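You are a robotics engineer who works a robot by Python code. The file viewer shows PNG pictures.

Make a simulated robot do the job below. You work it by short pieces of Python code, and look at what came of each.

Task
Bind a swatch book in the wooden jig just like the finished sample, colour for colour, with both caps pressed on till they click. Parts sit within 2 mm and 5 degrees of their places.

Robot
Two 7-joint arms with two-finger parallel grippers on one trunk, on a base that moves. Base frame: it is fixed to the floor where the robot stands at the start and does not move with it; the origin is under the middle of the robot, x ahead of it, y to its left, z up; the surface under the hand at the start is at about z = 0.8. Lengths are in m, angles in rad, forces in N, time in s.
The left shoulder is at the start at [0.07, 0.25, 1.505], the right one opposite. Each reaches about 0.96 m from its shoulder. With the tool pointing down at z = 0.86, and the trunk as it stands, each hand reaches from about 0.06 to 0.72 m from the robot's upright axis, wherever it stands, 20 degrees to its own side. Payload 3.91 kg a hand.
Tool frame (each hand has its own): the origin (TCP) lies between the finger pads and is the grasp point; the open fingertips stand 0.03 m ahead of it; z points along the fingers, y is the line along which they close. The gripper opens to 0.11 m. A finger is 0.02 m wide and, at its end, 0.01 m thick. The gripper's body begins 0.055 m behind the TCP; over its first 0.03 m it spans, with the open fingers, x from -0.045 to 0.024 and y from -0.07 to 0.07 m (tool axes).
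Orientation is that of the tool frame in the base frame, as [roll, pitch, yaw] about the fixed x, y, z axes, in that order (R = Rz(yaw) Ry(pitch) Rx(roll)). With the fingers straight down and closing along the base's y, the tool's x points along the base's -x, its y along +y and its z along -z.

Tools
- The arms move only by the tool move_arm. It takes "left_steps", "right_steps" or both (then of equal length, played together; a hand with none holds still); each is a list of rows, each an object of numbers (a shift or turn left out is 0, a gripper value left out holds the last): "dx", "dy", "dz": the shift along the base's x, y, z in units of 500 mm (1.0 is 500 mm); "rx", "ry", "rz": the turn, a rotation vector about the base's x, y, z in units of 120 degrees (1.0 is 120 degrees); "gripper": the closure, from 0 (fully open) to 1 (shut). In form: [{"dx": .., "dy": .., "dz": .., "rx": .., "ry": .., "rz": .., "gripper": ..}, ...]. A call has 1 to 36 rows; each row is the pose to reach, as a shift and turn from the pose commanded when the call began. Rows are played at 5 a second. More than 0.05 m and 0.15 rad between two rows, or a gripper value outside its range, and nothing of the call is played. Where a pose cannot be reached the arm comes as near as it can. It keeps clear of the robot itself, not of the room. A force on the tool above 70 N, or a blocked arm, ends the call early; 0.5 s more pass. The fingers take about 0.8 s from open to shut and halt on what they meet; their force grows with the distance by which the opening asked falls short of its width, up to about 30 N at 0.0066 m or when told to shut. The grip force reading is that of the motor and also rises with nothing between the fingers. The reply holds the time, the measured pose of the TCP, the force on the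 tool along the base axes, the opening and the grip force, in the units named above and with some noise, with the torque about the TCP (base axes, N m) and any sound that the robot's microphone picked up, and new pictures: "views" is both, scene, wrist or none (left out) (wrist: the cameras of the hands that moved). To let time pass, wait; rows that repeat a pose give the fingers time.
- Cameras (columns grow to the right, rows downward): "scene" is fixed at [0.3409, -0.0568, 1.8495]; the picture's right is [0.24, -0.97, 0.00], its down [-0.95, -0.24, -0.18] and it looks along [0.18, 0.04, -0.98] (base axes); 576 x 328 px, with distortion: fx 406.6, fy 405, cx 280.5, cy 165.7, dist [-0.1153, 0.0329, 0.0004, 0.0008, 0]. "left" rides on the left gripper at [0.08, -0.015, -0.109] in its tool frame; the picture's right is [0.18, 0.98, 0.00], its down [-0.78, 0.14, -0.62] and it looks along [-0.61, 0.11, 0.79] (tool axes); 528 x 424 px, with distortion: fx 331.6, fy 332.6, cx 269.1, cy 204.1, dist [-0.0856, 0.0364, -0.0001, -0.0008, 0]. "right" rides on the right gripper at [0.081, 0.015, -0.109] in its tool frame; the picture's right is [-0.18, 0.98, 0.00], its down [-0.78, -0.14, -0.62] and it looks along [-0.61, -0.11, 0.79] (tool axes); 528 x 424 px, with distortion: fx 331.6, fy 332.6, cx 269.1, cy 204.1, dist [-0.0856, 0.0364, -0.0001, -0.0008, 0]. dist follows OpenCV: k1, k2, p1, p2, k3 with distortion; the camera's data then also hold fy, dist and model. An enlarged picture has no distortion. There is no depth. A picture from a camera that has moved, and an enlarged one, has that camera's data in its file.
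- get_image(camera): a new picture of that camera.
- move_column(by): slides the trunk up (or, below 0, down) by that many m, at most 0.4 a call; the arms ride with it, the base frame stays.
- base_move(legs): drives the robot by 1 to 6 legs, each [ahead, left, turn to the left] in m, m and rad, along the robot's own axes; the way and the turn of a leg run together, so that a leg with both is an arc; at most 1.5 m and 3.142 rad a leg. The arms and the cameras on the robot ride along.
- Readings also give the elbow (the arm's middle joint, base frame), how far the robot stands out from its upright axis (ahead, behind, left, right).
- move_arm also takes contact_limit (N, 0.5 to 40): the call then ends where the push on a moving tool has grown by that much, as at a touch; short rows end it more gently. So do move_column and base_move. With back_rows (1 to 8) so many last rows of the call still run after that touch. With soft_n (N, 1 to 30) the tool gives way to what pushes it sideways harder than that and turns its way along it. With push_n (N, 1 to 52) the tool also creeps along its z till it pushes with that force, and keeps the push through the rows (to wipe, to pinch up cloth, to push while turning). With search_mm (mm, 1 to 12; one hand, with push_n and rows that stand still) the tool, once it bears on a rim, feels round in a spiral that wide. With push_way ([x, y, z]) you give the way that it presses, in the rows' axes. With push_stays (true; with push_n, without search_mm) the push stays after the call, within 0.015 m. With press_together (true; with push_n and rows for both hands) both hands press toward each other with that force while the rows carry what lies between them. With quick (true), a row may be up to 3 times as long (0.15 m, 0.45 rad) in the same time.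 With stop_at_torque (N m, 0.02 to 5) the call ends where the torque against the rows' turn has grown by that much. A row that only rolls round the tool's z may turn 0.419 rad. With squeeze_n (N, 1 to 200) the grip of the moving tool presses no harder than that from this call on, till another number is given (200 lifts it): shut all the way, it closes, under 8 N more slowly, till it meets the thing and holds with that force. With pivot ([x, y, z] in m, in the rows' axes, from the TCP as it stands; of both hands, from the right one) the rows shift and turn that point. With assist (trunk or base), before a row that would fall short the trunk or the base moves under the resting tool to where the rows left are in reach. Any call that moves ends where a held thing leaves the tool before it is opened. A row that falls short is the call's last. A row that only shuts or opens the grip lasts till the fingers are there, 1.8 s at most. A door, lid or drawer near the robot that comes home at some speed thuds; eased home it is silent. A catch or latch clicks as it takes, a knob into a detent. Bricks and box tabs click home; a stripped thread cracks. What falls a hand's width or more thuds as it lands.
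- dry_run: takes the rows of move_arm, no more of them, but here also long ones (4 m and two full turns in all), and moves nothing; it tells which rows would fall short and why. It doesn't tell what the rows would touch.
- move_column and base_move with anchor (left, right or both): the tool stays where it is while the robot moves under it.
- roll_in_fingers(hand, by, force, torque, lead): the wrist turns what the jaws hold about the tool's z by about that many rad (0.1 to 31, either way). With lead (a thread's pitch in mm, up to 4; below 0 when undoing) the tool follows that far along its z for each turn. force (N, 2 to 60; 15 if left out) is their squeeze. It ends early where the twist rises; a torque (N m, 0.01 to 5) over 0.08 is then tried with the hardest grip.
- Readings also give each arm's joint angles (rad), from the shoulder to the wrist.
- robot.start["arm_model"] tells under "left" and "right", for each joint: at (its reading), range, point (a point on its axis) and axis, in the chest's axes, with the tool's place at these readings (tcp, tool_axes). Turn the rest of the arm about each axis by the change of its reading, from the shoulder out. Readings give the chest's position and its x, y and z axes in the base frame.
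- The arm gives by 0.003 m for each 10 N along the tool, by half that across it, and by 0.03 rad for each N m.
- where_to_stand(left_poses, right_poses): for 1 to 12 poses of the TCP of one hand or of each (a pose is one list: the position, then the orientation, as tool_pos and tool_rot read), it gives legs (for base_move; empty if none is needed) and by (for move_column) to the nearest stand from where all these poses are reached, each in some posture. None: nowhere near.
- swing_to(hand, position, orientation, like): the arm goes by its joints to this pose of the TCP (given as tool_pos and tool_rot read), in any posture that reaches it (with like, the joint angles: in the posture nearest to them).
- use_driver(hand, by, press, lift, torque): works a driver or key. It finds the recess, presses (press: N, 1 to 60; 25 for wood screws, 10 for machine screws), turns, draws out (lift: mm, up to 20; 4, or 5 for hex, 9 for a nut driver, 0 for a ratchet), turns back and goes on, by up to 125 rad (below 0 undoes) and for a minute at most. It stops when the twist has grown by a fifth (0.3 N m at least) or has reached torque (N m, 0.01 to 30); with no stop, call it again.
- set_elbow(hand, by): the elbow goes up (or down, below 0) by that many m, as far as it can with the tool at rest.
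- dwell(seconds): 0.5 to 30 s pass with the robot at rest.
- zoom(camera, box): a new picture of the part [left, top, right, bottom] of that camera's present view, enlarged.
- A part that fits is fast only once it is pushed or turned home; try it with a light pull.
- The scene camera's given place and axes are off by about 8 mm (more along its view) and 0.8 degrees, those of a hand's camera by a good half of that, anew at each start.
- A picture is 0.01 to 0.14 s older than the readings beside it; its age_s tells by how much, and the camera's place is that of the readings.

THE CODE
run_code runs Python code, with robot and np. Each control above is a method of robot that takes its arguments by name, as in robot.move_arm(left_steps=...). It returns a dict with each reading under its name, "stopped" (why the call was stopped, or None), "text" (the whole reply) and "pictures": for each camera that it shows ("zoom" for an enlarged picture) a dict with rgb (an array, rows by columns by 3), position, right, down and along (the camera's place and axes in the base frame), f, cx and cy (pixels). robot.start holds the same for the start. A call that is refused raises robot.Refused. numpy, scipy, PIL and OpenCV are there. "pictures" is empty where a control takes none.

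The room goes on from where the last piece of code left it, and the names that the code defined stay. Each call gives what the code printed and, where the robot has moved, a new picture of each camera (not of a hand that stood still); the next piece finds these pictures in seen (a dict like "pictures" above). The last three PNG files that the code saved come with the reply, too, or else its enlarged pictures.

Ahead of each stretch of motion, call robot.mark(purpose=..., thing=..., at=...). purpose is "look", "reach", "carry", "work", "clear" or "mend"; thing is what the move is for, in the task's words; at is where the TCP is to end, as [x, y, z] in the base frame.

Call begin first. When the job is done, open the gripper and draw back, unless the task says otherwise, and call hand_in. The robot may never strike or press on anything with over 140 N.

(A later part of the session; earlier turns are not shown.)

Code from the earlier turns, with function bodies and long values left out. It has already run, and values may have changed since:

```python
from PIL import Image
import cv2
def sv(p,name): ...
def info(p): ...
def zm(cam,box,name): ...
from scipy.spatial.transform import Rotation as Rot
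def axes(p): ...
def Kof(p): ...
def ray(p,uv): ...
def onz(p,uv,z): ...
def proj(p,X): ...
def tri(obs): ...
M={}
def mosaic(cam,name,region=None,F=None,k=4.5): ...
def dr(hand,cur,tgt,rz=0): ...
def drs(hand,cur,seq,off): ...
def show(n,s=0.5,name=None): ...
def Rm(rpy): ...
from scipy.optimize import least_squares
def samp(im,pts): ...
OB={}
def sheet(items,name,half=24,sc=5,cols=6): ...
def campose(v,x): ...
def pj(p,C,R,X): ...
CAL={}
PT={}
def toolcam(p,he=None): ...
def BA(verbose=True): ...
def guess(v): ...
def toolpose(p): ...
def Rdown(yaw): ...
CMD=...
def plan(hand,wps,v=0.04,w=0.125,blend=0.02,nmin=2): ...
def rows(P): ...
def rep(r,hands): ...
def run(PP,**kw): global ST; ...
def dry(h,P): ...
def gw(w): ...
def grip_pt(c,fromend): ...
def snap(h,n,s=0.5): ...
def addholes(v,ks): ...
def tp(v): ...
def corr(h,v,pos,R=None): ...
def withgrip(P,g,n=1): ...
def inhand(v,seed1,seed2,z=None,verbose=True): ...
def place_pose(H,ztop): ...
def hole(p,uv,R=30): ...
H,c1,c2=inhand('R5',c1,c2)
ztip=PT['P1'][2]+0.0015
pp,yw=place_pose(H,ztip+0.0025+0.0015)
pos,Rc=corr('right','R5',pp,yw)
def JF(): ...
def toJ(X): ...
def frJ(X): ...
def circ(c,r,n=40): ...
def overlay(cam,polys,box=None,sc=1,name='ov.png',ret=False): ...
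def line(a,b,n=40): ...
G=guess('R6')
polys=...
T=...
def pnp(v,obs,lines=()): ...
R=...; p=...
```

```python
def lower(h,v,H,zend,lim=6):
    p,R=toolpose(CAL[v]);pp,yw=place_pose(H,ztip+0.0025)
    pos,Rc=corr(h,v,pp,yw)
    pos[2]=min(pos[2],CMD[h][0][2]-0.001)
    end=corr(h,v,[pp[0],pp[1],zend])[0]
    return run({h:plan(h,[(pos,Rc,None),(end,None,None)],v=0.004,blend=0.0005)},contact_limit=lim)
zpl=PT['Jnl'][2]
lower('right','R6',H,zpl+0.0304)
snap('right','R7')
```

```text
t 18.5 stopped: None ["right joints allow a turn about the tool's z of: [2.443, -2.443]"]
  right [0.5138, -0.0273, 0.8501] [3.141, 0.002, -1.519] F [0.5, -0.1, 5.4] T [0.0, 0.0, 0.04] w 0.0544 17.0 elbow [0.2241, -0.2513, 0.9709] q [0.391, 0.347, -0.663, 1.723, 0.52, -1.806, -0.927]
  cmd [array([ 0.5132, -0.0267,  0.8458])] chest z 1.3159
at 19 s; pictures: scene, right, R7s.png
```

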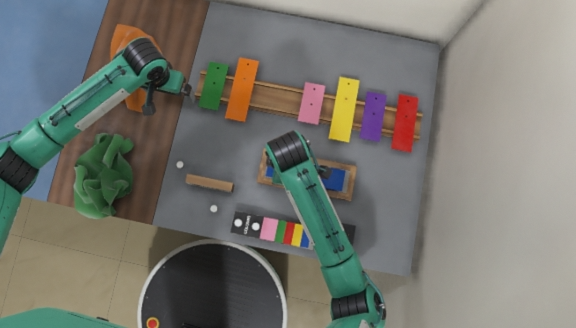

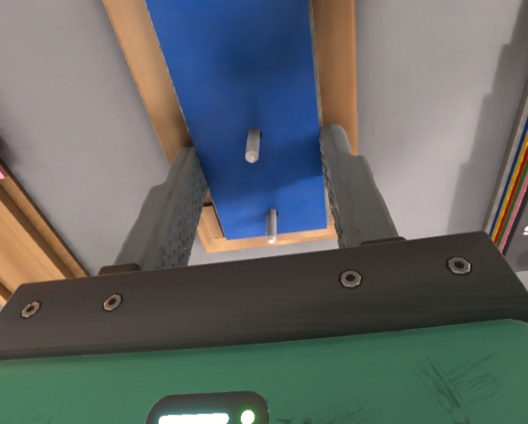

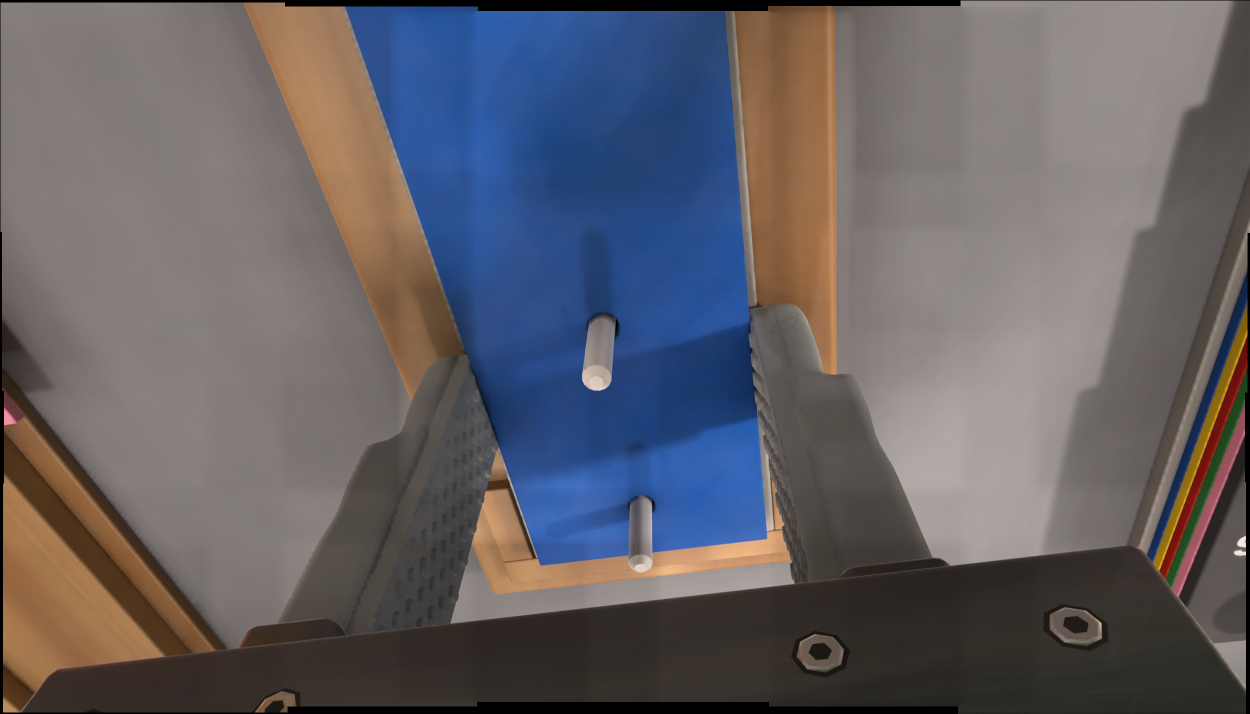

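```python
it=[('R7','P1',(1280,1126)),('R7','P2',(1193,755)),('R7','Jnl',(1545,1060)),('R7','pnl',(16,848))]
sheet(it,'sh.png',half=40,sc=3,cols=4)
p,R=pnp('R7',[(k,uv) for _,k,uv in it[:3]])
print('holes in jig frame mm',(toJ(p+H@R.T)*1000).round(2))
```

```text
pnp res [-0.7 -0.6 -0.6  1.2  1.7 -0.9] shift [-0.1  0.5  0.2  0.2  0.3 -0.3] sd [0.12 0.23 0.32]
R7 tool [ 0.5143 -0.0265  0.8486] rpy deg [-0.01 -0.07 93.07]
holes in jig frame mm [[ -0.79  -0.47   6.96]
 [-45.73  -0.55   6.91]]
at 19 s; pictures: sh.png
```

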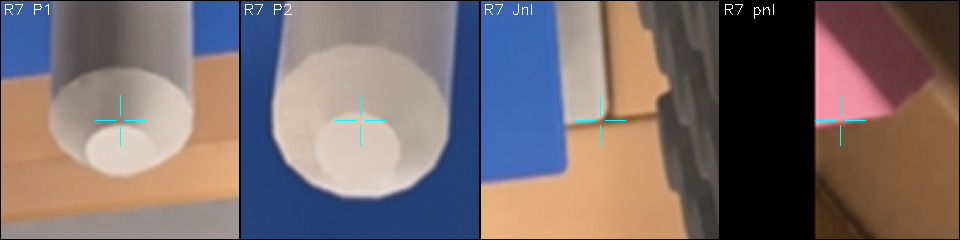

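```python
OB['R7']={'P1':np.array((1280.3,1126)),'P2':np.array((1193.2,755.7)),'Jnl':np.array((1547.5,1060.5)),'pnl':np.array((33.5,846))}
BA(False);tp('R7');tp('R4');print(PT['Jnl'],PT['o1'],PT['P1'],PT['P2'])
ztip=PT['P1'][2]+0.0015;zpl=PT['Jnl'][2]
def mark(pu,th,at):robot.mark(purpose=pu,thing=th,at=[round(float(a),4) for a in at])
def release(h,thing,w=0.067,up=0.036):
    c=CMD[h][0];mark('clear',thing,c+[0,0,up])
    return run({h:np.array([[0,0,0.0,0,0,0,gw(w)],[0,0,0.002,0,0,0,gw(w)],[0,0,up*0.4,0,0,0,gw(w)],[0,0,up,0,0,0,gw(w)]])})
release('right','blue strip',up=0.04)
g,yaw=grip_pt('y',0.045);print(g,yaw)
P=plan('right',[([g[0]-0.02,g[1]+0.008,0.888],yaw+5,None),([g[0],g[1],0.864],yaw,None)])
dry('right',np.vstack([P,P[-1]-[0,0,0.026,0,0,0,0]]))
mark('reach','yellow strip',g+[0,0,0.026])
run({'right':P});snap('right','R8')
zm('scene',[245,135,370,210],'jig')
```

```text
HE [[-1.2, -4.6, -9.1, 1.9, 0.3, -6.1], [5.2, -0.1, 6.2, -10.3, -9.1, -6.1]] sd P1 [0.0004 0.0004 0.0009]
R7 tool [ 0.5145 -0.0264  0.8481] rpy deg [ 0.   -0.08 93.05]
R4 tool [0.7537 0.0436 0.838 ] rpy deg [0.27 0.13 2.78]
[0.4829 0.0225 0.8164] [0.7768 0.1428 0.8129] [0.5137 0.006  0.8408] [ 0.5156 -0.0391  0.8408]
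t 20.4 stopped: None ["right joints allow a turn about the tool's z of: [4.189, -2.443]"]
  right [0.5139, -0.0276, 0.8861] [3.141, 0.002, -1.519] F [0.3, 0.5, -0.6] T [-0.04, -0.01, -0.03] w 0.0673 0.1 elbow [0.2336, -0.2562, 0.9765] q [0.422, 0.353, -0.644, 1.792, 0.553, -1.897, -0.901]
  cmd [array([ 0.5132, -0.0267,  0.8858])] chest z 1.3158
[ 0.7583 -0.1393  0.8129] 2.5388344738223294
16 rows; every row is in reach
t 24.5 stopped: None ["right joints allow a turn about the tool's z of: [3.142, -3.142]"]
  right [0.7584, -0.1381, 0.8646] [-3.139, -0.002, -3.095] F [0.5, -0.6, 0.0] T [0.01, -0.02, 0.01] w 0.0673 0.1 elbow [0.389, -0.1654, 1.0766] q [0.883, 0.106, -0.26, 0.714, 0.265, -1.569, 0.044]
  cmd [array([ 0.7583, -0.1393,  0.864 ])] chest z 1.3155
at 25 s; pictures: scene, right, R8s.png, jig.png
```

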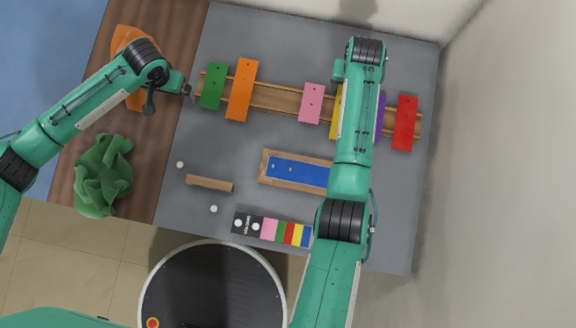

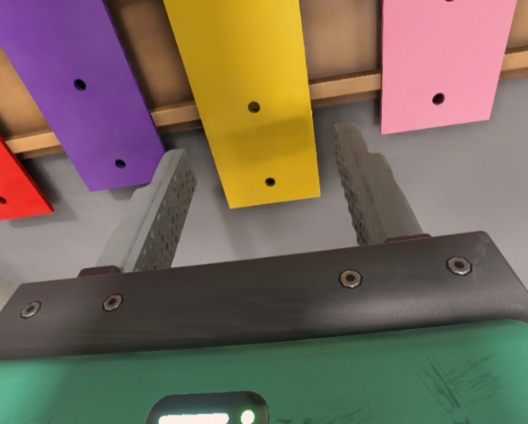

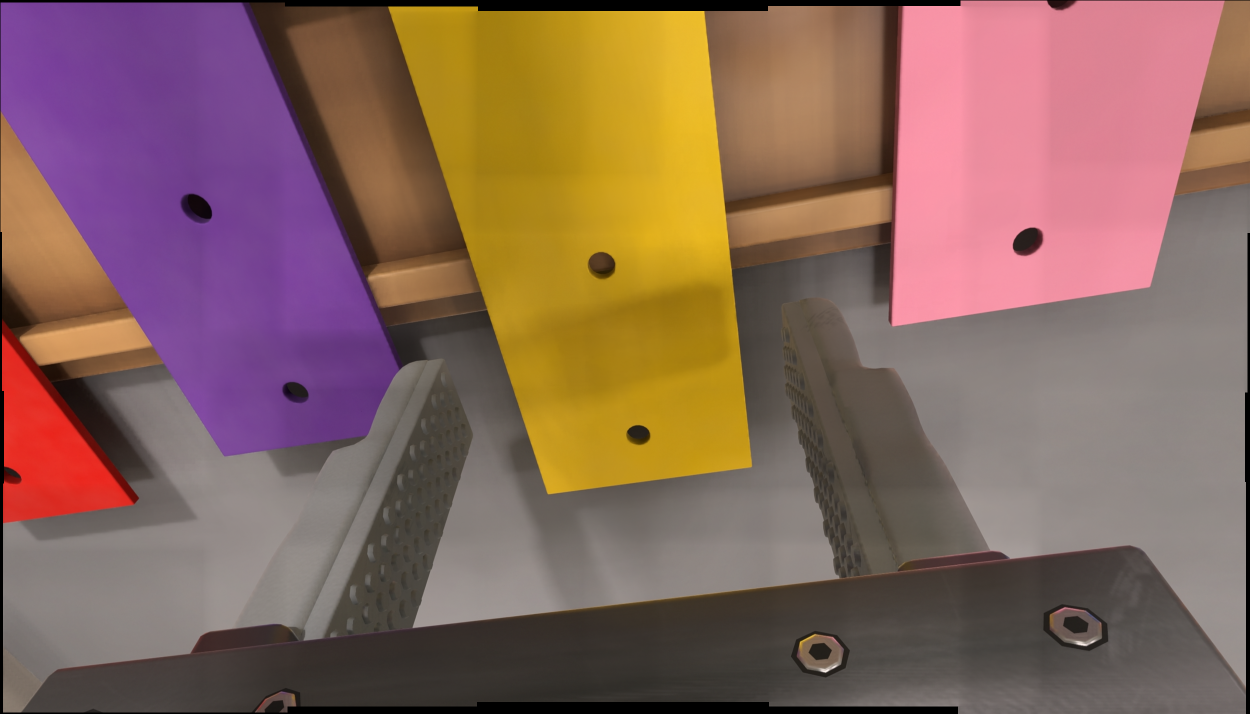

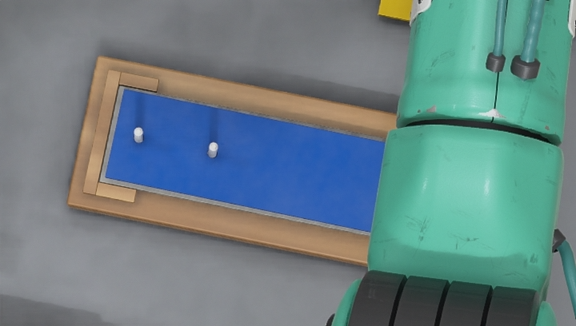

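```python
addholes('R8',['p1','y1','y2','v1','v2'])
BA(False);tp('R8')
g,yaw=grip_pt('y',0.045);print(g,yaw,'rail edge',onz(CAL['R8'],[(1458,494),(955,585)],g[2]-0.0025))
pos,Rc=corr('right','R8',g+[0,0,0.0260],yaw)
run({'right':withgrip(plan('right',[(pos,Rc,None)],v=0.015),1.0)})
snap('right','R9',0)
tc=toolcam(M['R9']);s=proj(tc,[[-0.03,0,0.026],[0.015,0,0.026]])
H,c1,c2=inhand('R9',*s)
```

```text
R8 p1 [-6.6  5.4] (48.9, 66.9, 0.18, 43)
R8 y1 [-2.7  4.2] (38.8, 47.6, 0.21, 48)
R8 y2 [-2.7  6.4] (52.9, 55.9, 0.18, 45)
R8 v1 [-1.3  5.2] (38.3, 55.1, 0.16, 46)
R8 v2 [-0.5  6.6] (47.8, 71.3, 0.21, 47)
HE [[-1.2, -4.6, -9.2, 1.7, 0.3, -6.2], [5.2, -0.1, 6.2, -10.3, -9.0, -6.1]] sd P1 [0.0004 0.0004 0.0009]
R8 tool [ 0.7586 -0.138   0.8638] rpy deg [-0.16  0.15  2.57]
[ 0.7585 -0.1394  0.8129] 2.516847127999 rail edge [[ 0.744  -0.1125  0.8104]
 [ 0.7472 -0.1691  0.8104]]
t 26.6 stopped: None ["right joints allow a turn about the tool's z of: [3.142, -3.142]"]
  right [0.7592, -0.1405, 0.8397] [-3.14, -0.001, -3.097] F [0.2, -0.8, -1.0] T [0.01, 0.0, 0.01] w 0.0542 17.7 elbow [0.3887, -0.1614, 1.078] q [0.888, 0.099, -0.26, 0.635, 0.264, -1.497, 0.028]
  cmd [array([ 0.7583, -0.1407,  0.839 ])] chest z 1.3155
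holes px [1281.4  993.5] [1203.1  631.8] (41.0, 53.4, 0.2, 47) (58.1, 63.6, 0.25, 42) z from pitch 0.026 
 [[-0.0299 -0.0004  0.026 ]
 [ 0.0151  0.      0.026 ]]
at 27 s; pictures: scene, right, 412_zoom.png, 413_zoom.png, 414_zoom.png
```

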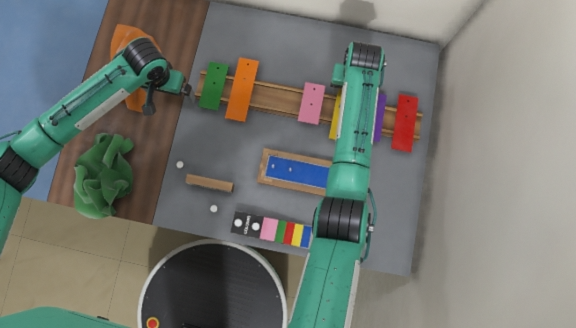

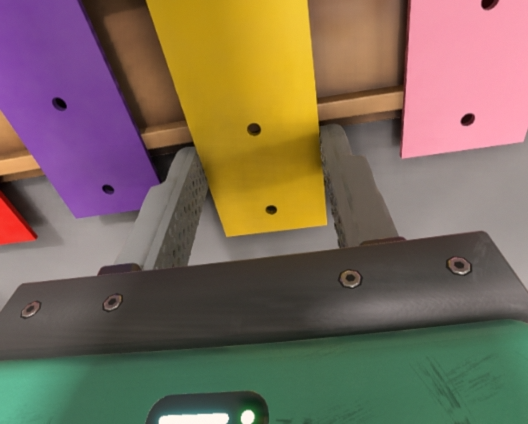

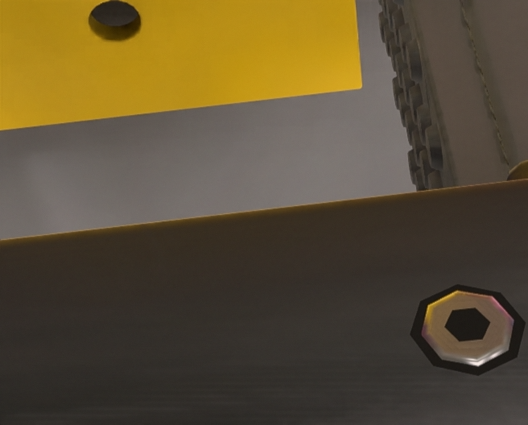

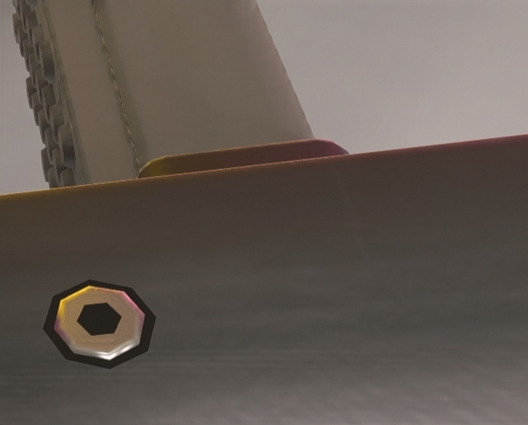

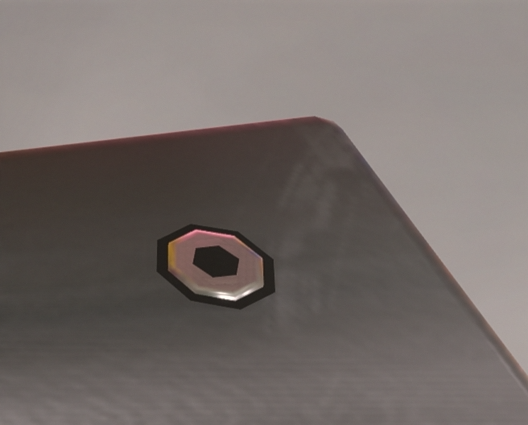

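```python
def track(src,dst,X,half=35,sr=45):
    """find the level patch round X of calibrated view src in view dst"""
    A=CAL[src];B=guess(dst);ub=proj(B,X)
    q=ub+np.array([[-1,-1],[1,-1],[1,1],[-1,1]])*half
    Hm=cv2.getPerspectiveTransform(np.float32(proj(A,onz(B,q,X[2]))),np.float32(q-ub+half))
    T=cv2.warpPerspective(A['rgb'],Hm,(2*half+1,2*half+1))
    n=half+sr;I=cv2.warpAffine(B['rgb'],np.array([[1,0,n-ub[0]],[0,1,n-ub[1]]]),(2*n+1,2*n+1),borderMode=cv2.BORDER_REPLICATE)
    def ft(a):
        a=cv2.GaussianBlur(np.log(a.astype(np.float32)+20),(0,0),1.3);return np.hypot(cv2.Sobel(a,-1,1,0),cv2.Sobel(a,-1,0,1))
    C=cv2.matchTemplate(ft(I),ft(T),cv2.TM_CCOEFF_NORMED);j,i=np.unravel_index(C[1:-1,1:-1].argmax(),(2*sr-1,2*sr-1));i+=1;j+=1
    sp=lambda a,b,c:0.5*(a-c)/(a-2*b+c)
    d=np.array([i+sp(*C[j,i-1:i+2])-sr,j+sp(*C[j-1:j+2,i])-sr]);return ub+d,d,float(C[j,i])
G=guess('R6')
pnp('R6',[('P2',(1209.5,609.8)),('Jnl',(1524.2,927.8)),('pnl',(158,715))],[(PT['Jnl'],PT['Jnr'],(1467.25,150))])
REF=[('R6',PT['pnl'])]+[('R6',onz(CAL['R6'],uv,z)) for uv,z in [((2386,692),0.817),((2385,955),0.818),((2175,1072),0.802),((1018,1050),0.811),((2440,950),0.818)]]
def hovercheck(v,H,ref=None):
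    obs=[]
    for s,X in (ref or REF):
        u,d,c=track(s,v,X,half=26);print('  trk',d.round(1),round(c,2))
        if c>0.7:obs.append((X,u))
    p,R=pnp(v,obs);print('holes in jig frame mm',(toJ(p+H@R.T)*1000).round(2).tolist(),'actual-cmd',((p-M[v]['cmd'][0])*1000).round(1))
    polys=[circ(PT[k],0.0026) for k in ['P1','P2']]+[circ(PT[k]+[0,0,0.0015],0.0013,20) for k in ['P1','P2']]+[line(PT['Jnl'],PT['Jnr'],160),line(PT['Jnl'],PT['Jfl'],80)]
    cs=[proj(CAL[v],PT['P2'])+[0,15],proj(CAL[v],PT['P1'])+[0,15],proj(CAL[v],PT['Jnl'])]
    Image.fromarray(np.hstack([overlay(CAL[v],polys,[int(x)-60,int(y)-60,int(x)+60,int(y)+60],3,ret=True) for x,y in cs])).save('ov.png')
def carry(h,H,thing,bias,zfin):
    pp,yw=place_pose(H,ztip+0.0025+0.0015);pp=pp-np.array(bias)/1000
    c=CMD[h][0];y0=Rot.from_matrix(CMD[h][1]@np.diag([-1.,1,-1])).as_euler('xyz',degrees=True)[2]
    d=pp-c;d[2]=0;d/=np.linalg.norm(d)
    P=plan(h,[(c+[0,0,0.03],None,None),(np.r_[(c+0.03*d)[:2],0.892],y0+0.12*(yw-y0),None),(pp-0.012*d+[0,0,0.018],yw,None),(pp,None,None)],blend=0.012)
    t=robot.dry_run(**{h+'_steps':rows(P)})['text'];print(len(P),t);assert t.startswith('every')
    mark('carry',thing,[pp[0],pp[1],zfin]);return run({h:P})
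carry('right',H,'yellow strip',(1.4,0.4,1.0),0.85)
snap('right','R10',0);H,c1,c2=inhand('R10',c1,c2,z=H[0,2]);hovercheck('R10',H)
```

```text
pnp res [ 0.1  0.3 -0.1  0.3 -0.  -0.8  0. ] shift [-0.  -1.3 -0.6  0.2 -0.1  0.5] sd [0.13 0.15 0.17]
R6 tool [ 0.5149 -0.0249  0.8732] rpy deg [-0.15 -0.01 93.51]
16 every row is in reach
t 31.0 stopped: None ["right joints allow a turn about the tool's z of: [2.269, -2.443]"]
  right [0.5161, -0.0228, 0.8743] [-3.14, -0.002, -1.514] F [0.3, -1.0, 0.5] T [0.0, 0.01, -0.01] w 0.0542 16.7 elbow [0.2297, -0.2506, 0.971] q [0.41, 0.337, -0.648, 1.763, 0.525, -1.869, -0.92]
  cmd [array([ 0.5135, -0.0244,  0.8713])] chest z 1.3158
holes px [1281.3  993.3] [1202.9  632.4] (42.3, 54.0, 0.18, 44) (58.9, 63.7, 0.34, 45) z from pitch 0.0263 
 [[-0.0298 -0.0005  0.026 ]
 [ 0.015  -0.      0.026 ]]
  trk [-6.5 -9.1] 0.97
  trk [ 9.1 -8.6] 0.98
  trk [ 8.4 -5.6] 0.95
  trk [ 5.8 -3.8] 0.95
  trk [-2.  -5.3] 0.9
  trk [ 9.1 -5.6] 0.97
pnp res [-0.4  0.3  0.3  0.  -0.2 -0.1 -0.1 -0.3  1.   0.2 -0.5 -0.1] shift [ 0.2  1.4 -0.5  0.  -0.3 -0.5] sd [0.19 0.13 0.11]
R10 tool [ 0.5154 -0.0225  0.8728] rpy deg [-0.15  0.1  93.28]
holes in jig frame mm [[1.31, 0.53, 30.39], [-43.57, 0.71, 30.46]] actual-cmd [1.9 1.9 1.5]
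at 31 s; pictures: scene, right, ov.png
```

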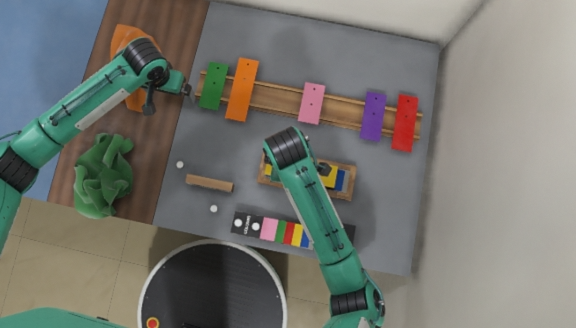

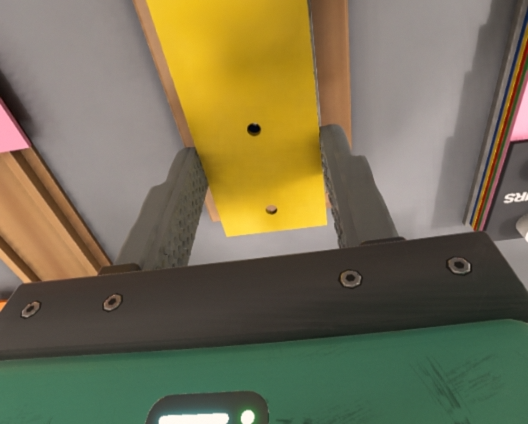

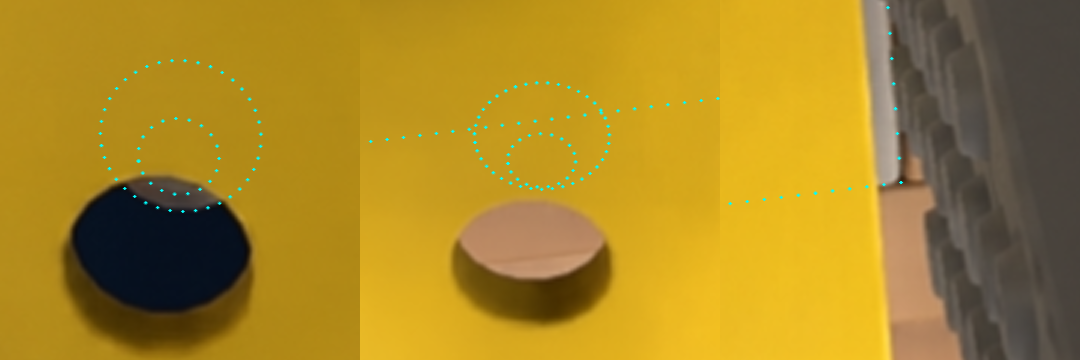

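```python
def lower(h,v,H,zend,lim=6,gain=0.8):
    p,R=toolpose(CAL[v]);pp,yw=place_pose(H,ztip+0.0025)
    pp[:2]=p[:2]+gain*(pp[:2]-p[:2])
    pos,Rc=corr(h,v,pp,yw)
    pos[2]=min(pos[2],CMD[h][0][2]-0.001)
    end=corr(h,v,[pp[0],pp[1],zend])[0]
    return run({h:plan(h,[(pos,Rc,None),(end,None,None)],v=0.004,blend=0.0005)},contact_limit=lim)
r=lower('right','R10',H,zpl+0.0025+0.0318)
```

```text
t 32.7 stopped: None ["right joints allow a turn about the tool's z of: [2.269, -2.443]"]
  right [0.5144, -0.0251, 0.8528] [3.141, 0.006, -1.519] F [0.0, 0.5, 3.0] T [-0.03, 0.02, -0.02] w 0.0542 17.8 elbow [0.2273, -0.25, 0.9686] q [0.391, 0.34, -0.654, 1.726, 0.515, -1.815, -0.929]
  cmd [array([ 0.513 , -0.0256,  0.8492])] chest z 1.3159
at 33 s; pictures: scene, right
```

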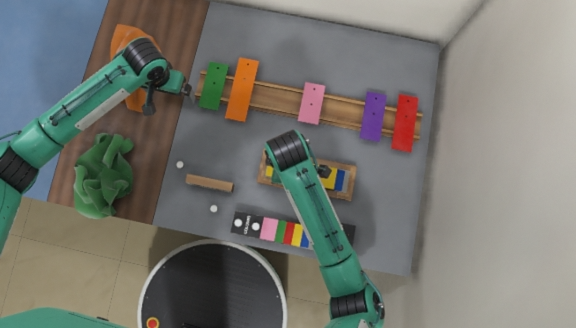

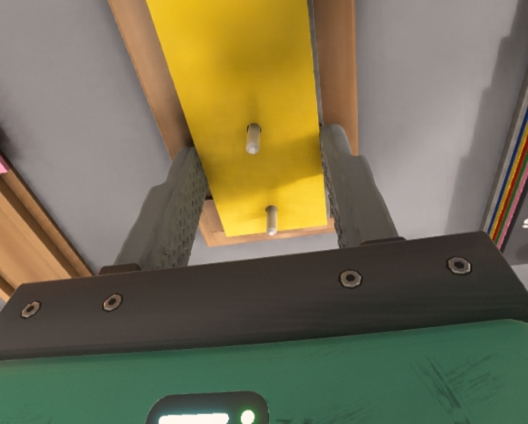

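```python
release('right','yellow strip',up=0.036)
g,yaw=grip_pt('r',0.063);print(g,yaw)
P=plan('right',[([g[0]-0.015,g[1]+0.018,0.888],yaw+3,None),([g[0],g[1],0.864],yaw,None)])
dry('right',np.vstack([P,P[-1]-[0,0,0.026,0,0,0,0]]))
mark('reach','red strip',g+[0,0,0.026])
run({'right':P});snap('right','R11',0.4)
addholes('R11',['r1','r2','v1','v2'])
p,R=pnp('R11',list(OB['R11'].items()))
```

```text
t 34.3 stopped: None ["right joints allow a turn about the tool's z of: [4.189, -2.443]"]
  right [0.5147, -0.0257, 0.8865] [3.141, 0.006, -1.52] F [-1.1, 1.2, -0.1] T [0.03, 0.03, 0.04] w 0.0674 0.0 elbow [0.2356, -0.2524, 0.9756] q [0.419, 0.346, -0.637, 1.785, 0.546, -1.895, -0.908]
  cmd [array([ 0.513 , -0.0256,  0.8852])] chest z 1.3158
[ 0.7324 -0.3089  0.8129] 2.5659193644052607
16 rows; every row is in reach
t 38.3 stopped: None ["right joints allow a turn about the tool's z of: [3.491, -2.967]"]
  right [0.7344, -0.308, 0.8637] [3.135, 0.003, -3.098] F [0.6, 0.1, 0.8] T [0.03, 0.0, -0.03] w 0.0674 0.2 elbow [0.3618, -0.2526, 1.0765] q [0.843, 0.323, -0.161, 0.73, 0.339, -1.564, -0.182]
  cmd [array([ 0.7324, -0.3089,  0.864 ])] chest z 1.3154
R11 r1 [-1.5  0.7] (34.4, 45.4, 0.15, 46)
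R11 r2 [-1.7  0.5] (46.3, 52.4, 0.15, 48)
R11 v1 [-0.9  1.4] (38.5, 54.4, 0.26, 48)
R11 v2 [-1.5  1.9] (50.1, 68.8, 0.19, 46)
pnp res [ 0.1  0.3  0.2  0.5 -0.4 -0.2  0.1 -0.6] shift [-0.1  0.2 -0.1 -0.   0.  -0.3] sd [0.15 0.15 0.2 ]
R11 tool [ 0.7331 -0.3081  0.8636] rpy deg [ 0.38 -0.15  2.6 ]
at 38 s; pictures: scene, right, R11s.png
```

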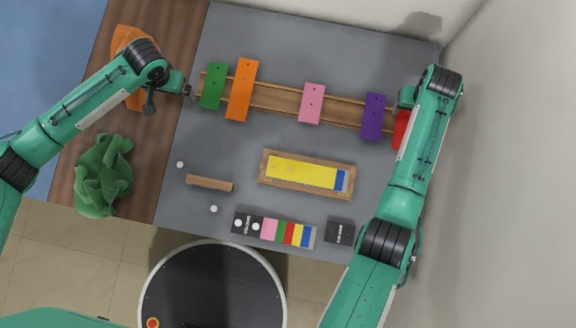

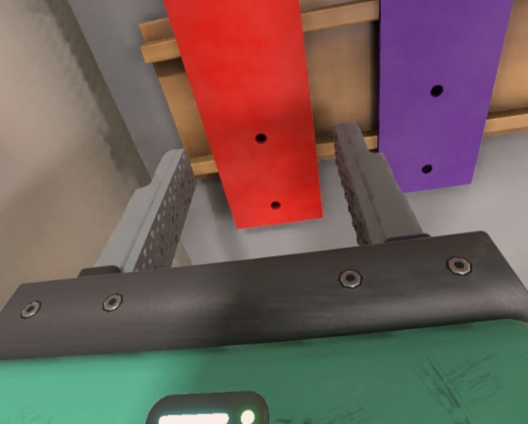

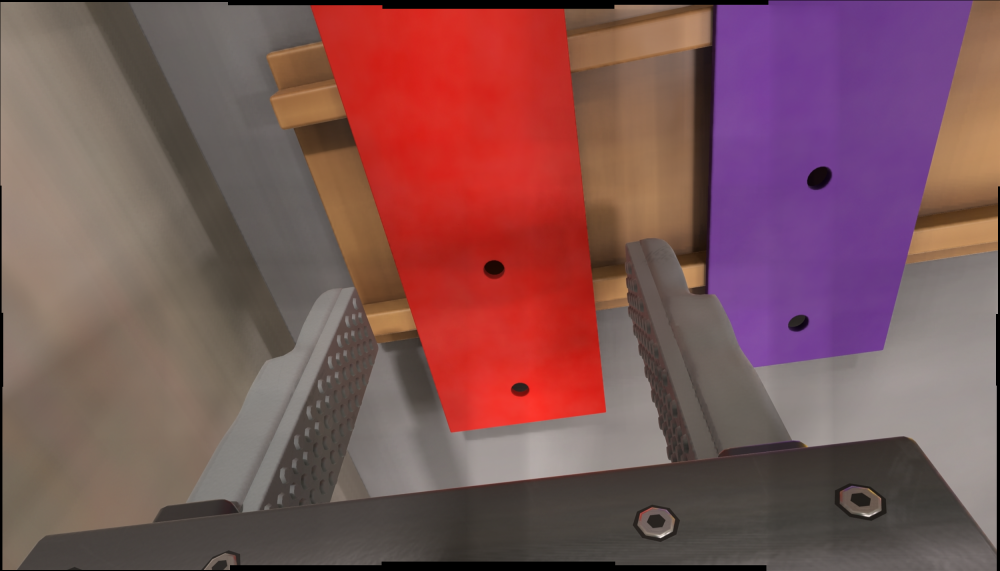

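```python
e=onz(CAL['R11'],[(1487,700),(1020,772)],g[2]-0.0025);print('rail inner edge',e,'tcp',g)
assert e[:,0].mean()-g[0]>0.0125
def grab(h,v,g,yaw,fromend,v2,**kw):
    pos,Rc=corr(h,v,g+[0,0,0.0260],yaw)
    run({h:withgrip(plan(h,[(pos,Rc,None)],v=0.015),1.0)},**kw)
    snap(h,v2,0.3)
    s=proj(toolcam(M[v2]),[[0.015-fromend,0,0.026],[0.06-fromend,0,0.026]])
    return inhand(v2,*s)
H,c1,c2=grab('right','R11',g,yaw,0.063,'R12')
```

```text
rail inner edge [[ 0.744  -0.28    0.8104]
 [ 0.7464 -0.337   0.8104]] tcp [ 0.7324 -0.3089  0.8129]
t 40.4 stopped: None ["right joints allow a turn about the tool's z of: [3.491, -2.967]"]
  right [0.7325, -0.3089, 0.8407] [3.141, -0.001, -3.096] F [0.4, -0.1, 0.5] T [0.01, 0.0, 0.01] w 0.0548 17.8 elbow [0.3647, -0.2485, 1.078] q [0.852, 0.311, -0.168, 0.648, 0.33, -1.496, -0.194]
  cmd [array([ 0.7318, -0.3097,  0.8393])] chest z 1.3154
holes px [1309.5 1103.3] [1237.6  788.6] (35.4, 50.0, 0.18, 46) (49.4, 59.5, 0.24, 48) z from pitch 0.0264 
 [[-0.0476 -0.0002  0.0264]
 [-0.0027 -0.0002  0.0264]]
at 40 s; pictures: scene, right, R12s.png
```

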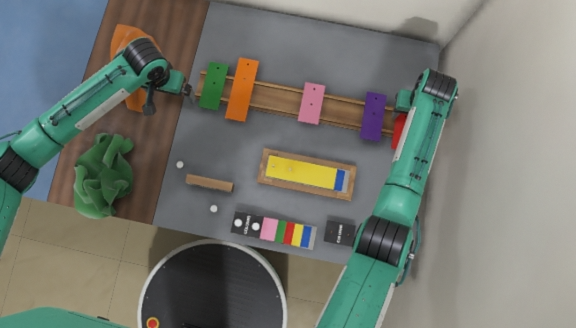

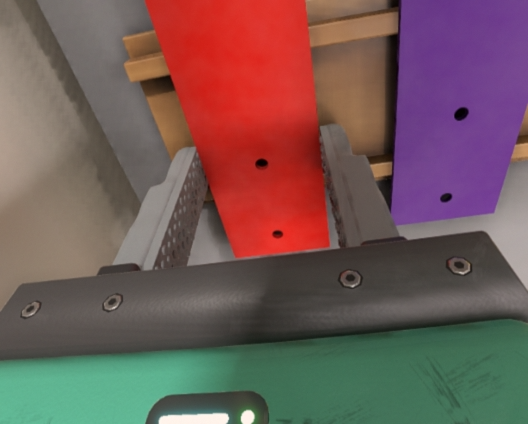

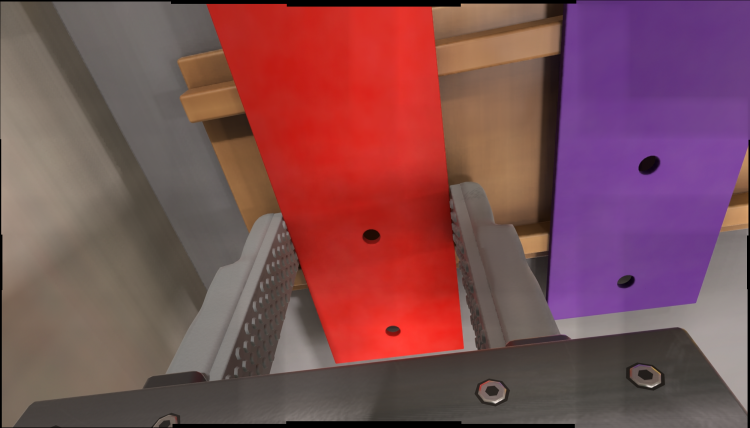

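```python
carry('right',H,'red strip',(1.7,1.3,1.3),0.853)
snap('right','R13',0.4);H,c1,c2=inhand('R13',c1,c2,z=H[0,2]);hovercheck('R13',H,REF+[('R6',onz(CAL['R6'],(2465,364),0.813))])
```

```text
16 every row is in reach
t 44.1 stopped: None ["right joints allow a turn about the tool's z of: [2.618, -2.443]"]
  right [0.5127, -0.0432, 0.8739] [3.14, 0.004, -1.529] F [-0.6, -1.0, 0.9] T [0.01, -0.02, 0.03] w 0.0548 18.0 elbow [0.2287, -0.2703, 0.9777] q [0.412, 0.396, -0.651, 1.782, 0.579, -1.852, -0.899]
  cmd [array([ 0.5139, -0.0431,  0.8714])] chest z 1.3144
holes px [1309.4 1103.2] [1237.8  790. ] (36.5, 50.0, 0.21, 48) (51.9, 58.9, 0.23, 44) z from pitch 0.0269 
 [[-0.0476 -0.0002  0.0264]
 [-0.0028 -0.0002  0.0264]]
  trk [ 6.2 -1. ] 0.94
  trk [1.8 3.3] 0.95
  trk [-0.7  4.8] 0.97
  trk [ 11.  -37.1] 0.56
  trk [ 3.1 -0.5] 0.69
  trk [-0.7  4.9] 0.98
  trk [2.  5.9] 0.89
pnp res [-0.3  1.3 -0.9  1.1  1.  -1.2  1.  -1.2 -0.6 -0.1] shift [ 0.4 -0.6  0.2 -0.   0.2 -1.8] sd [0.2  0.14 0.12]
R13 tool [ 0.5127 -0.043   0.8735] rpy deg [ 0.11 -0.1  92.46]
holes in jig frame mm [[-1.18, -2.93, 30.91], [-45.98, -2.97, 30.84]] actual-cmd [-1.2  0.   2.2]
at 44 s; pictures: scene, right, R13s.png, ov.png
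```

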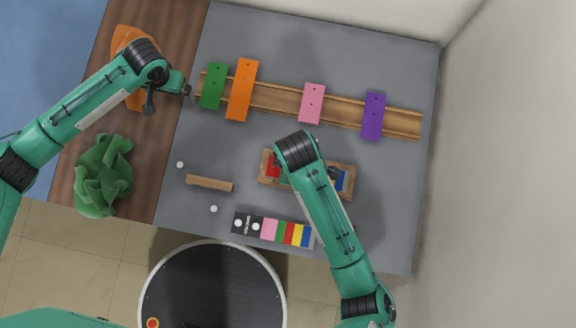

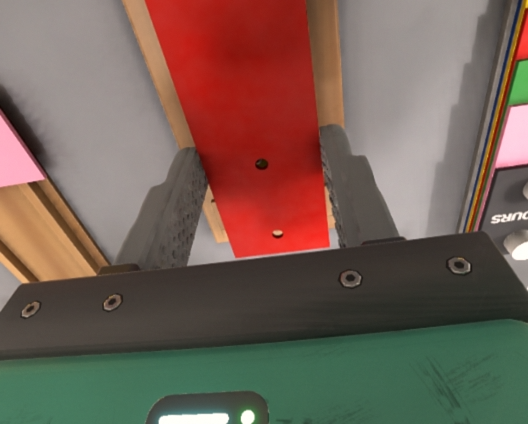

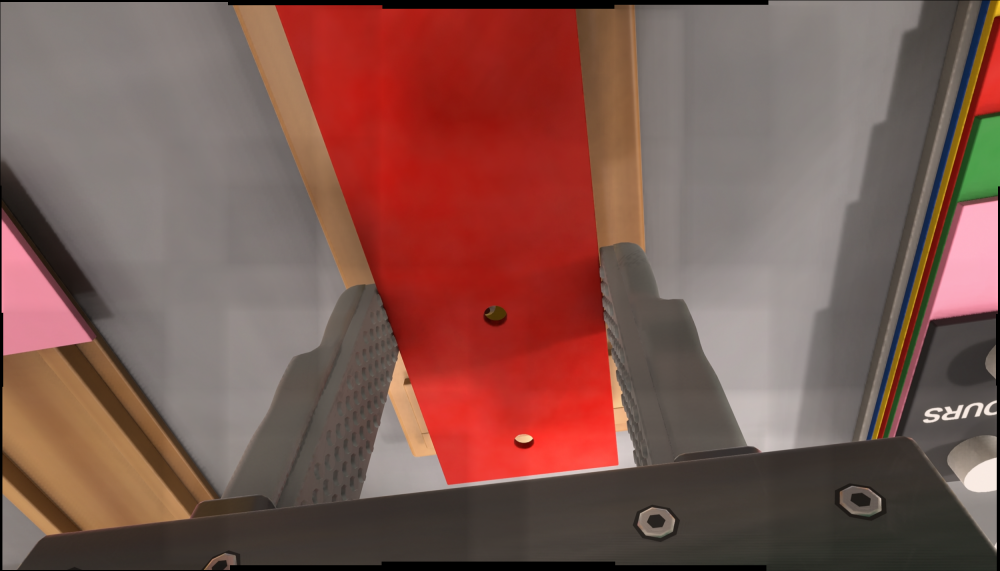

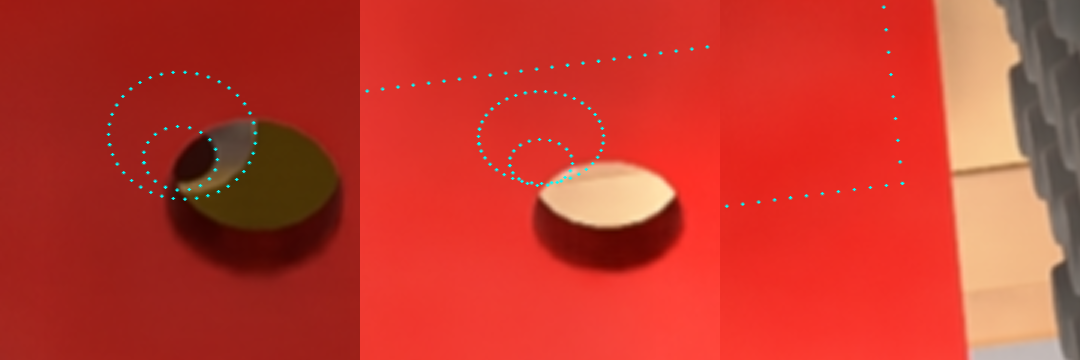

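```python
REF2=REF+[('R6',onz(CAL['R6'],(2465,364),0.813))]
def nudge(h,v,H,gap=0.0012,gain=1.0):
    p,R=toolpose(CAL[v]);pp,yw=place_pose(H,ztip+0.0025+gap);pp[:2]=p[:2]+gain*(pp[:2]-p[:2])
    pos,Rc=corr(h,v,pp,yw);return run({h:plan(h,[(pos,Rc,None)])})
nudge('right','R13',H,0.0015,0.9)
snap('right','R14',0);hovercheck('R14',H,REF2)
```

```text
t 44.8 stopped: None ["right joints allow a turn about the tool's z of: [2.618, -2.443]"]
  right [0.5169, -0.0423, 0.8731] [3.137, 0.005, -1.53] F [-0.3, -0.8, 0.1] T [0.01, -0.01, -0.03] w 0.0548 17.3 elbow [0.2317, -0.2688, 0.9807] q [0.417, 0.389, -0.654, 1.77, 0.578, -1.848, -0.901]
  cmd [array([ 0.5165, -0.042 ,  0.8705])] chest z 1.3143
  trk [ 2.3 -0.4] 0.96
  trk [6.9 2.1] 0.97
  trk [5.6 4.7] 0.97
  trk [ 16.1 -36.7] 0.56
  trk [2.2 0.6] 0.64
  trk [6.  4.8] 0.99
  trk [7.2 3.2] 0.94
pnp res [-0.1  1.2 -0.4  1.2  0.  -1.1 -0.2 -1.2  0.5 -0.3] shift [ 0.5 -0.  -0.4  0.2 -0.2 -1.3] sd [0.2  0.13 0.12]
R14 tool [ 0.5162 -0.0416  0.872 ] rpy deg [ 0.18 -0.12 92.41]
holes in jig frame mm [[0.15, 0.63, 29.38], [-44.64, 0.54, 29.29]] actual-cmd [-0.3  0.4  1.5]
at 45 s; pictures: scene, right, ov.png
```

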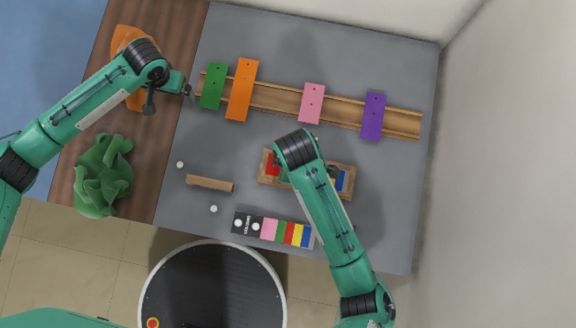

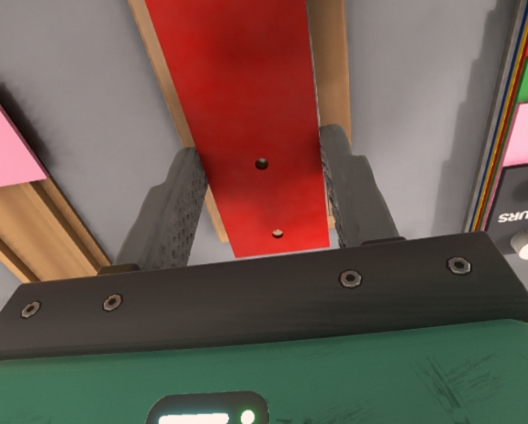

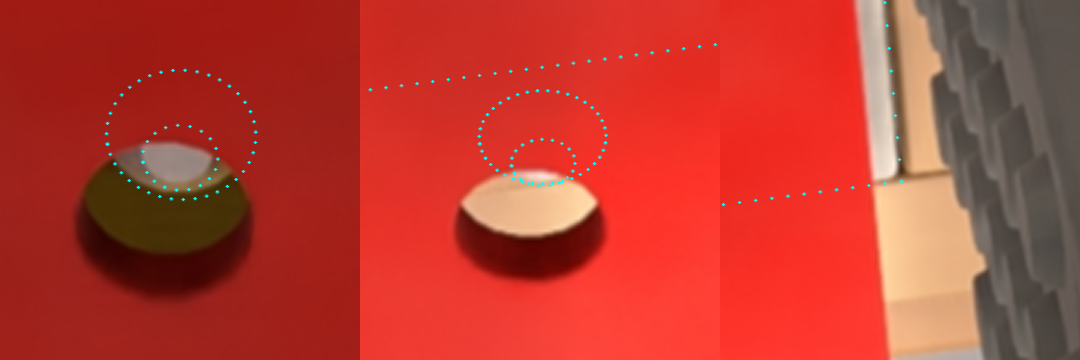

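```python
r=lower('right','R14',H,zpl+0.005+0.0318)
```

```text
t 46.4 stopped: None ["right joints allow a turn about the tool's z of: [2.618, -2.443]"]
  right [0.5154, -0.0411, 0.854] [-3.132, -0.005, -1.519] F [0.8, 0.4, 2.8] T [-0.03, -0.1, 0.01] w 0.0548 17.3 elbow [0.2281, -0.2711, 0.9762] q [0.403, 0.393, -0.674, 1.744, 0.553, -1.798, -0.915]
  cmd [array([ 0.516 , -0.0422,  0.8516])] chest z 1.3144
at 46 s; pictures: scene, right
```

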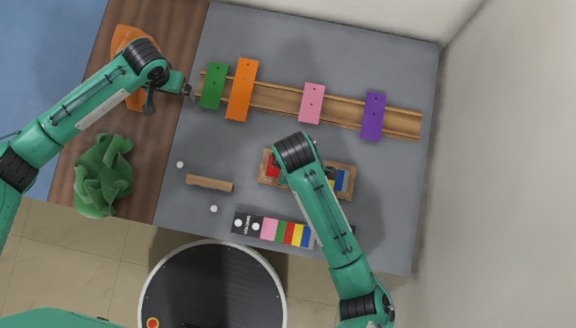

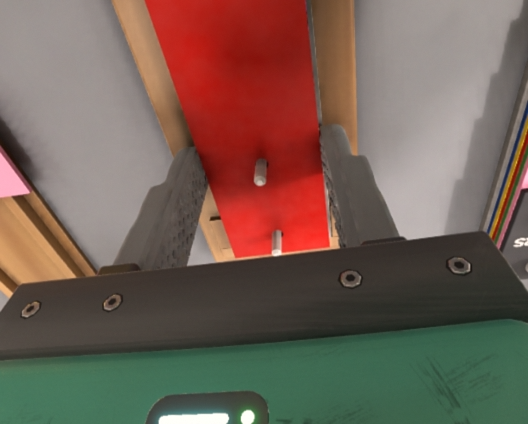

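```python
release('right','red strip',up=0.036)
g,yaw=grip_pt('g',0.053);print(g,yaw)
PR=plan('right',[([0.60,-0.28,0.89],10,None)])
PL=plan('left',[([g[0]-0.006,g[1]+0.006,0.874],yaw,gw(0.067)),([g[0],g[1],0.863],yaw,None)],nmin=len(PR))
print(robot.dry_run(left_steps=rows(PL),right_steps=rows(PR))['text'])
mark('reach','green strip',g+[0,0,0.026])
run({'right':PR,'left':PL});snap('left','L3',0.4)
addholes('L3',['g1','g2','o1','o2']);BA(False);tp('L3')
zm('scene',[245,135,370,210],'jig')
```

```text
t 48.3 stopped: None ["right joints allow a turn about the tool's z of: [4.189, -2.443]"]
  right [0.5158, -0.0406, 0.8877] [3.14, -0.005, -1.518] F [-0.7, -0.4, -0.1] T [0.02, 0.0, 0.01] w 0.0666 0.2 elbow [0.2402, -0.2708, 0.9853] q [0.436, 0.394, -0.656, 1.796, 0.588, -1.881, -0.894]
  cmd [array([ 0.516 , -0.0422,  0.8876])] chest z 1.3143
[0.7084 0.2184 0.8129] 2.43340672707541
every row is in reach
t 52.3 stopped: None ["left joints allow a turn about the tool's z of: [3.665, -2.793]", "right joints allow a turn about the tool's z of: [3.84, -3.316]"]
  right [0.6005, -0.2798, 0.8901] [3.138, -0.002, -2.965] F [0.5, -0.7, -0.1] T [0.01, -0.02, 0.03] w 0.0666 0.1 elbow [0.238, -0.2947, 0.9928] q [0.435, 0.433, -0.115, 1.471, 0.466, -1.862, -0.11]
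  left [0.7068, 0.2191, 0.8646] [-3.14, 0.002, -3.096] F [-1.0, -0.4, 0.8] T [0.03, 0.0, 0.02] w 0.0666 0.0 elbow [0.3851, 0.4144, 1.0845] q [0.915, 0.148, -0.934, 0.949, 0.761, -1.538, 0.639]
  cmd [array([ 0.6 , -0.28,  0.89]), array([0.7084, 0.2184, 0.863 ])] chest z 1.3145
L3 g1 [-2.6 10.2] (33.2, 42.8, 0.16, 48)
L3 g2 [-3.1 13.4] (44.5, 49.0, 0.3, 36)
L3 o1 [-1.7  8.9] (28.7, 42.8, 0.15, 31)
L3 o2 [-1.5 11.8] (37.8, 51.4, 0.21, 48)
HE [[-1.2, -4.8, -9.3, 0.5, 0.2, -6.2], [5.3, -0.1, 6.1, -10.3, -9.4, -5.8]] sd P1 [0.0004 0.0003 0.0009]
L3 tool [0.7067 0.2189 0.8638] rpy deg [-0.06 -0.06  2.61]
at 52 s; pictures: scene, right, left, L3s.png, jig.png
```

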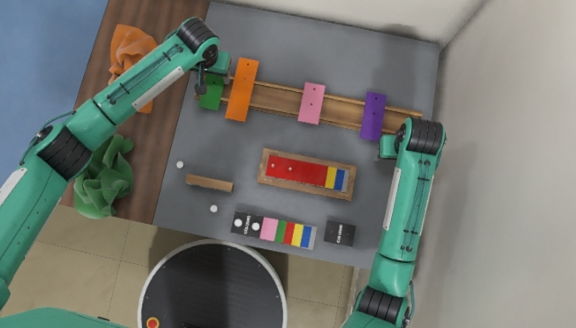

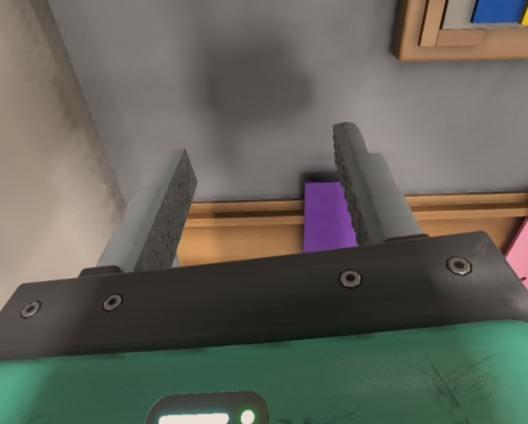

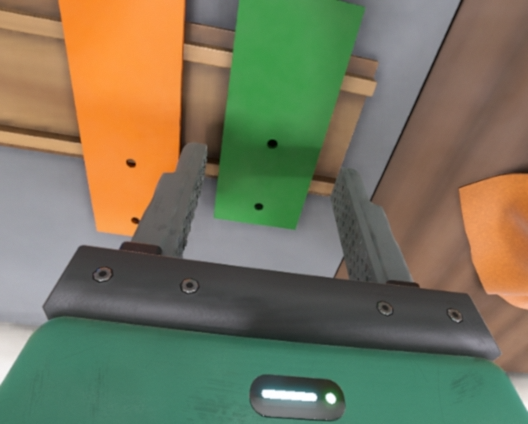

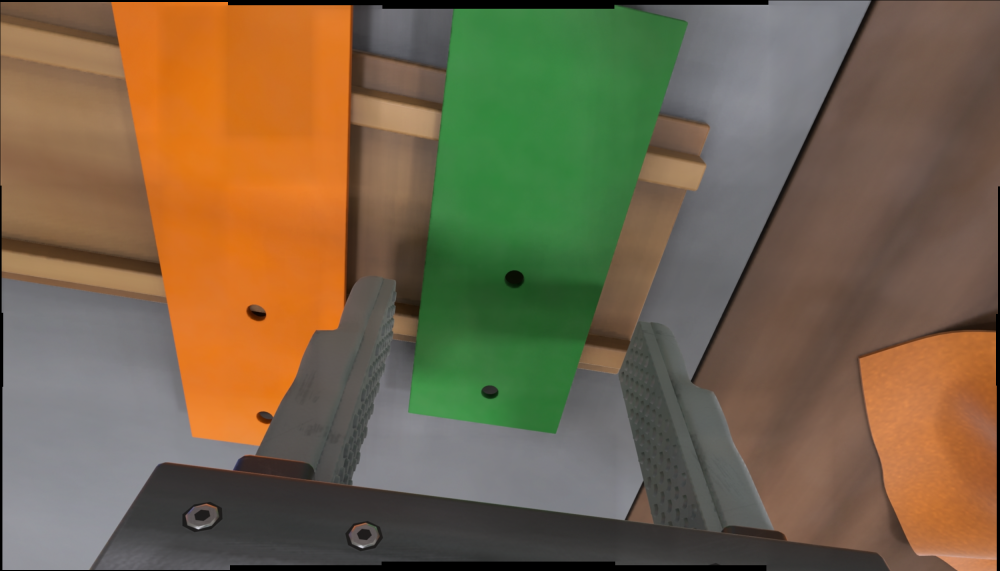

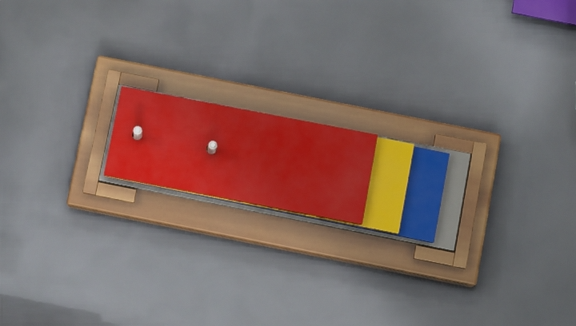

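```python
def scene(n,region=[250,140,365,205]):
    p=mosaic('scene',n,region=region,k=6);CAL[n]=dict(p,**{k:CAL['S0'][k] for k in ['position','right','down','along']});return CAL[n]
def ortho(cam,z,u=(0.04,-0.22),w=(0.05,-0.05),res=0.0002):
    U,W=np.meshgrid(np.arange(u[0],u[1],-res),np.arange(w[0],w[1],-res))
    X=frJ(np.c_[U.ravel(),W.ravel(),np.full(U.size,z)]);c=pj(cam,cam['position'],axes(cam),X).reshape(*U.shape,2).astype(np.float32)
    return cv2.remap(cam['rgb'],c[...,0],c[...,1],cv2.INTER_CUBIC)
scene('S2')
Image.fromarray(np.vstack([ortho(CAL['S0'],0),ortho(CAL['S2'],0)])).save('o.png')
def postpolys():return [circ(PT[k],0.0026) for k in ['P1','P2']]+[circ(PT[k]+[0,0,0.0015],0.0013,20) for k in ['P1','P2']]+[line(PT[a],PT[b],n) for a,b,n in [('Jnl','Jnr',200),('Jfl','Jfr',200),('Jnl','Jfl',60),('Jnr','Jfr',60)]]
def crops(v,ks,half,sc,polys=None):
    return np.hstack([overlay(CAL[v],polys or postpolys(),[int(x)-half,int(y)-half,int(x)+half,int(y)+half],sc,ret=True) for x,y in [proj(CAL[v],PT[k] if isinstance(k,str) else k) for k in ks]])
Image.fromarray(np.vstack([crops(v,['P1','P2','Jnl','Jnr'],18,8) for v in ['S0','S2']])).save('ov.png')
zm('right',[410,0,528,70],'a')
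```

```text
at 52 s; pictures: o.png, ov.png, a.png
```

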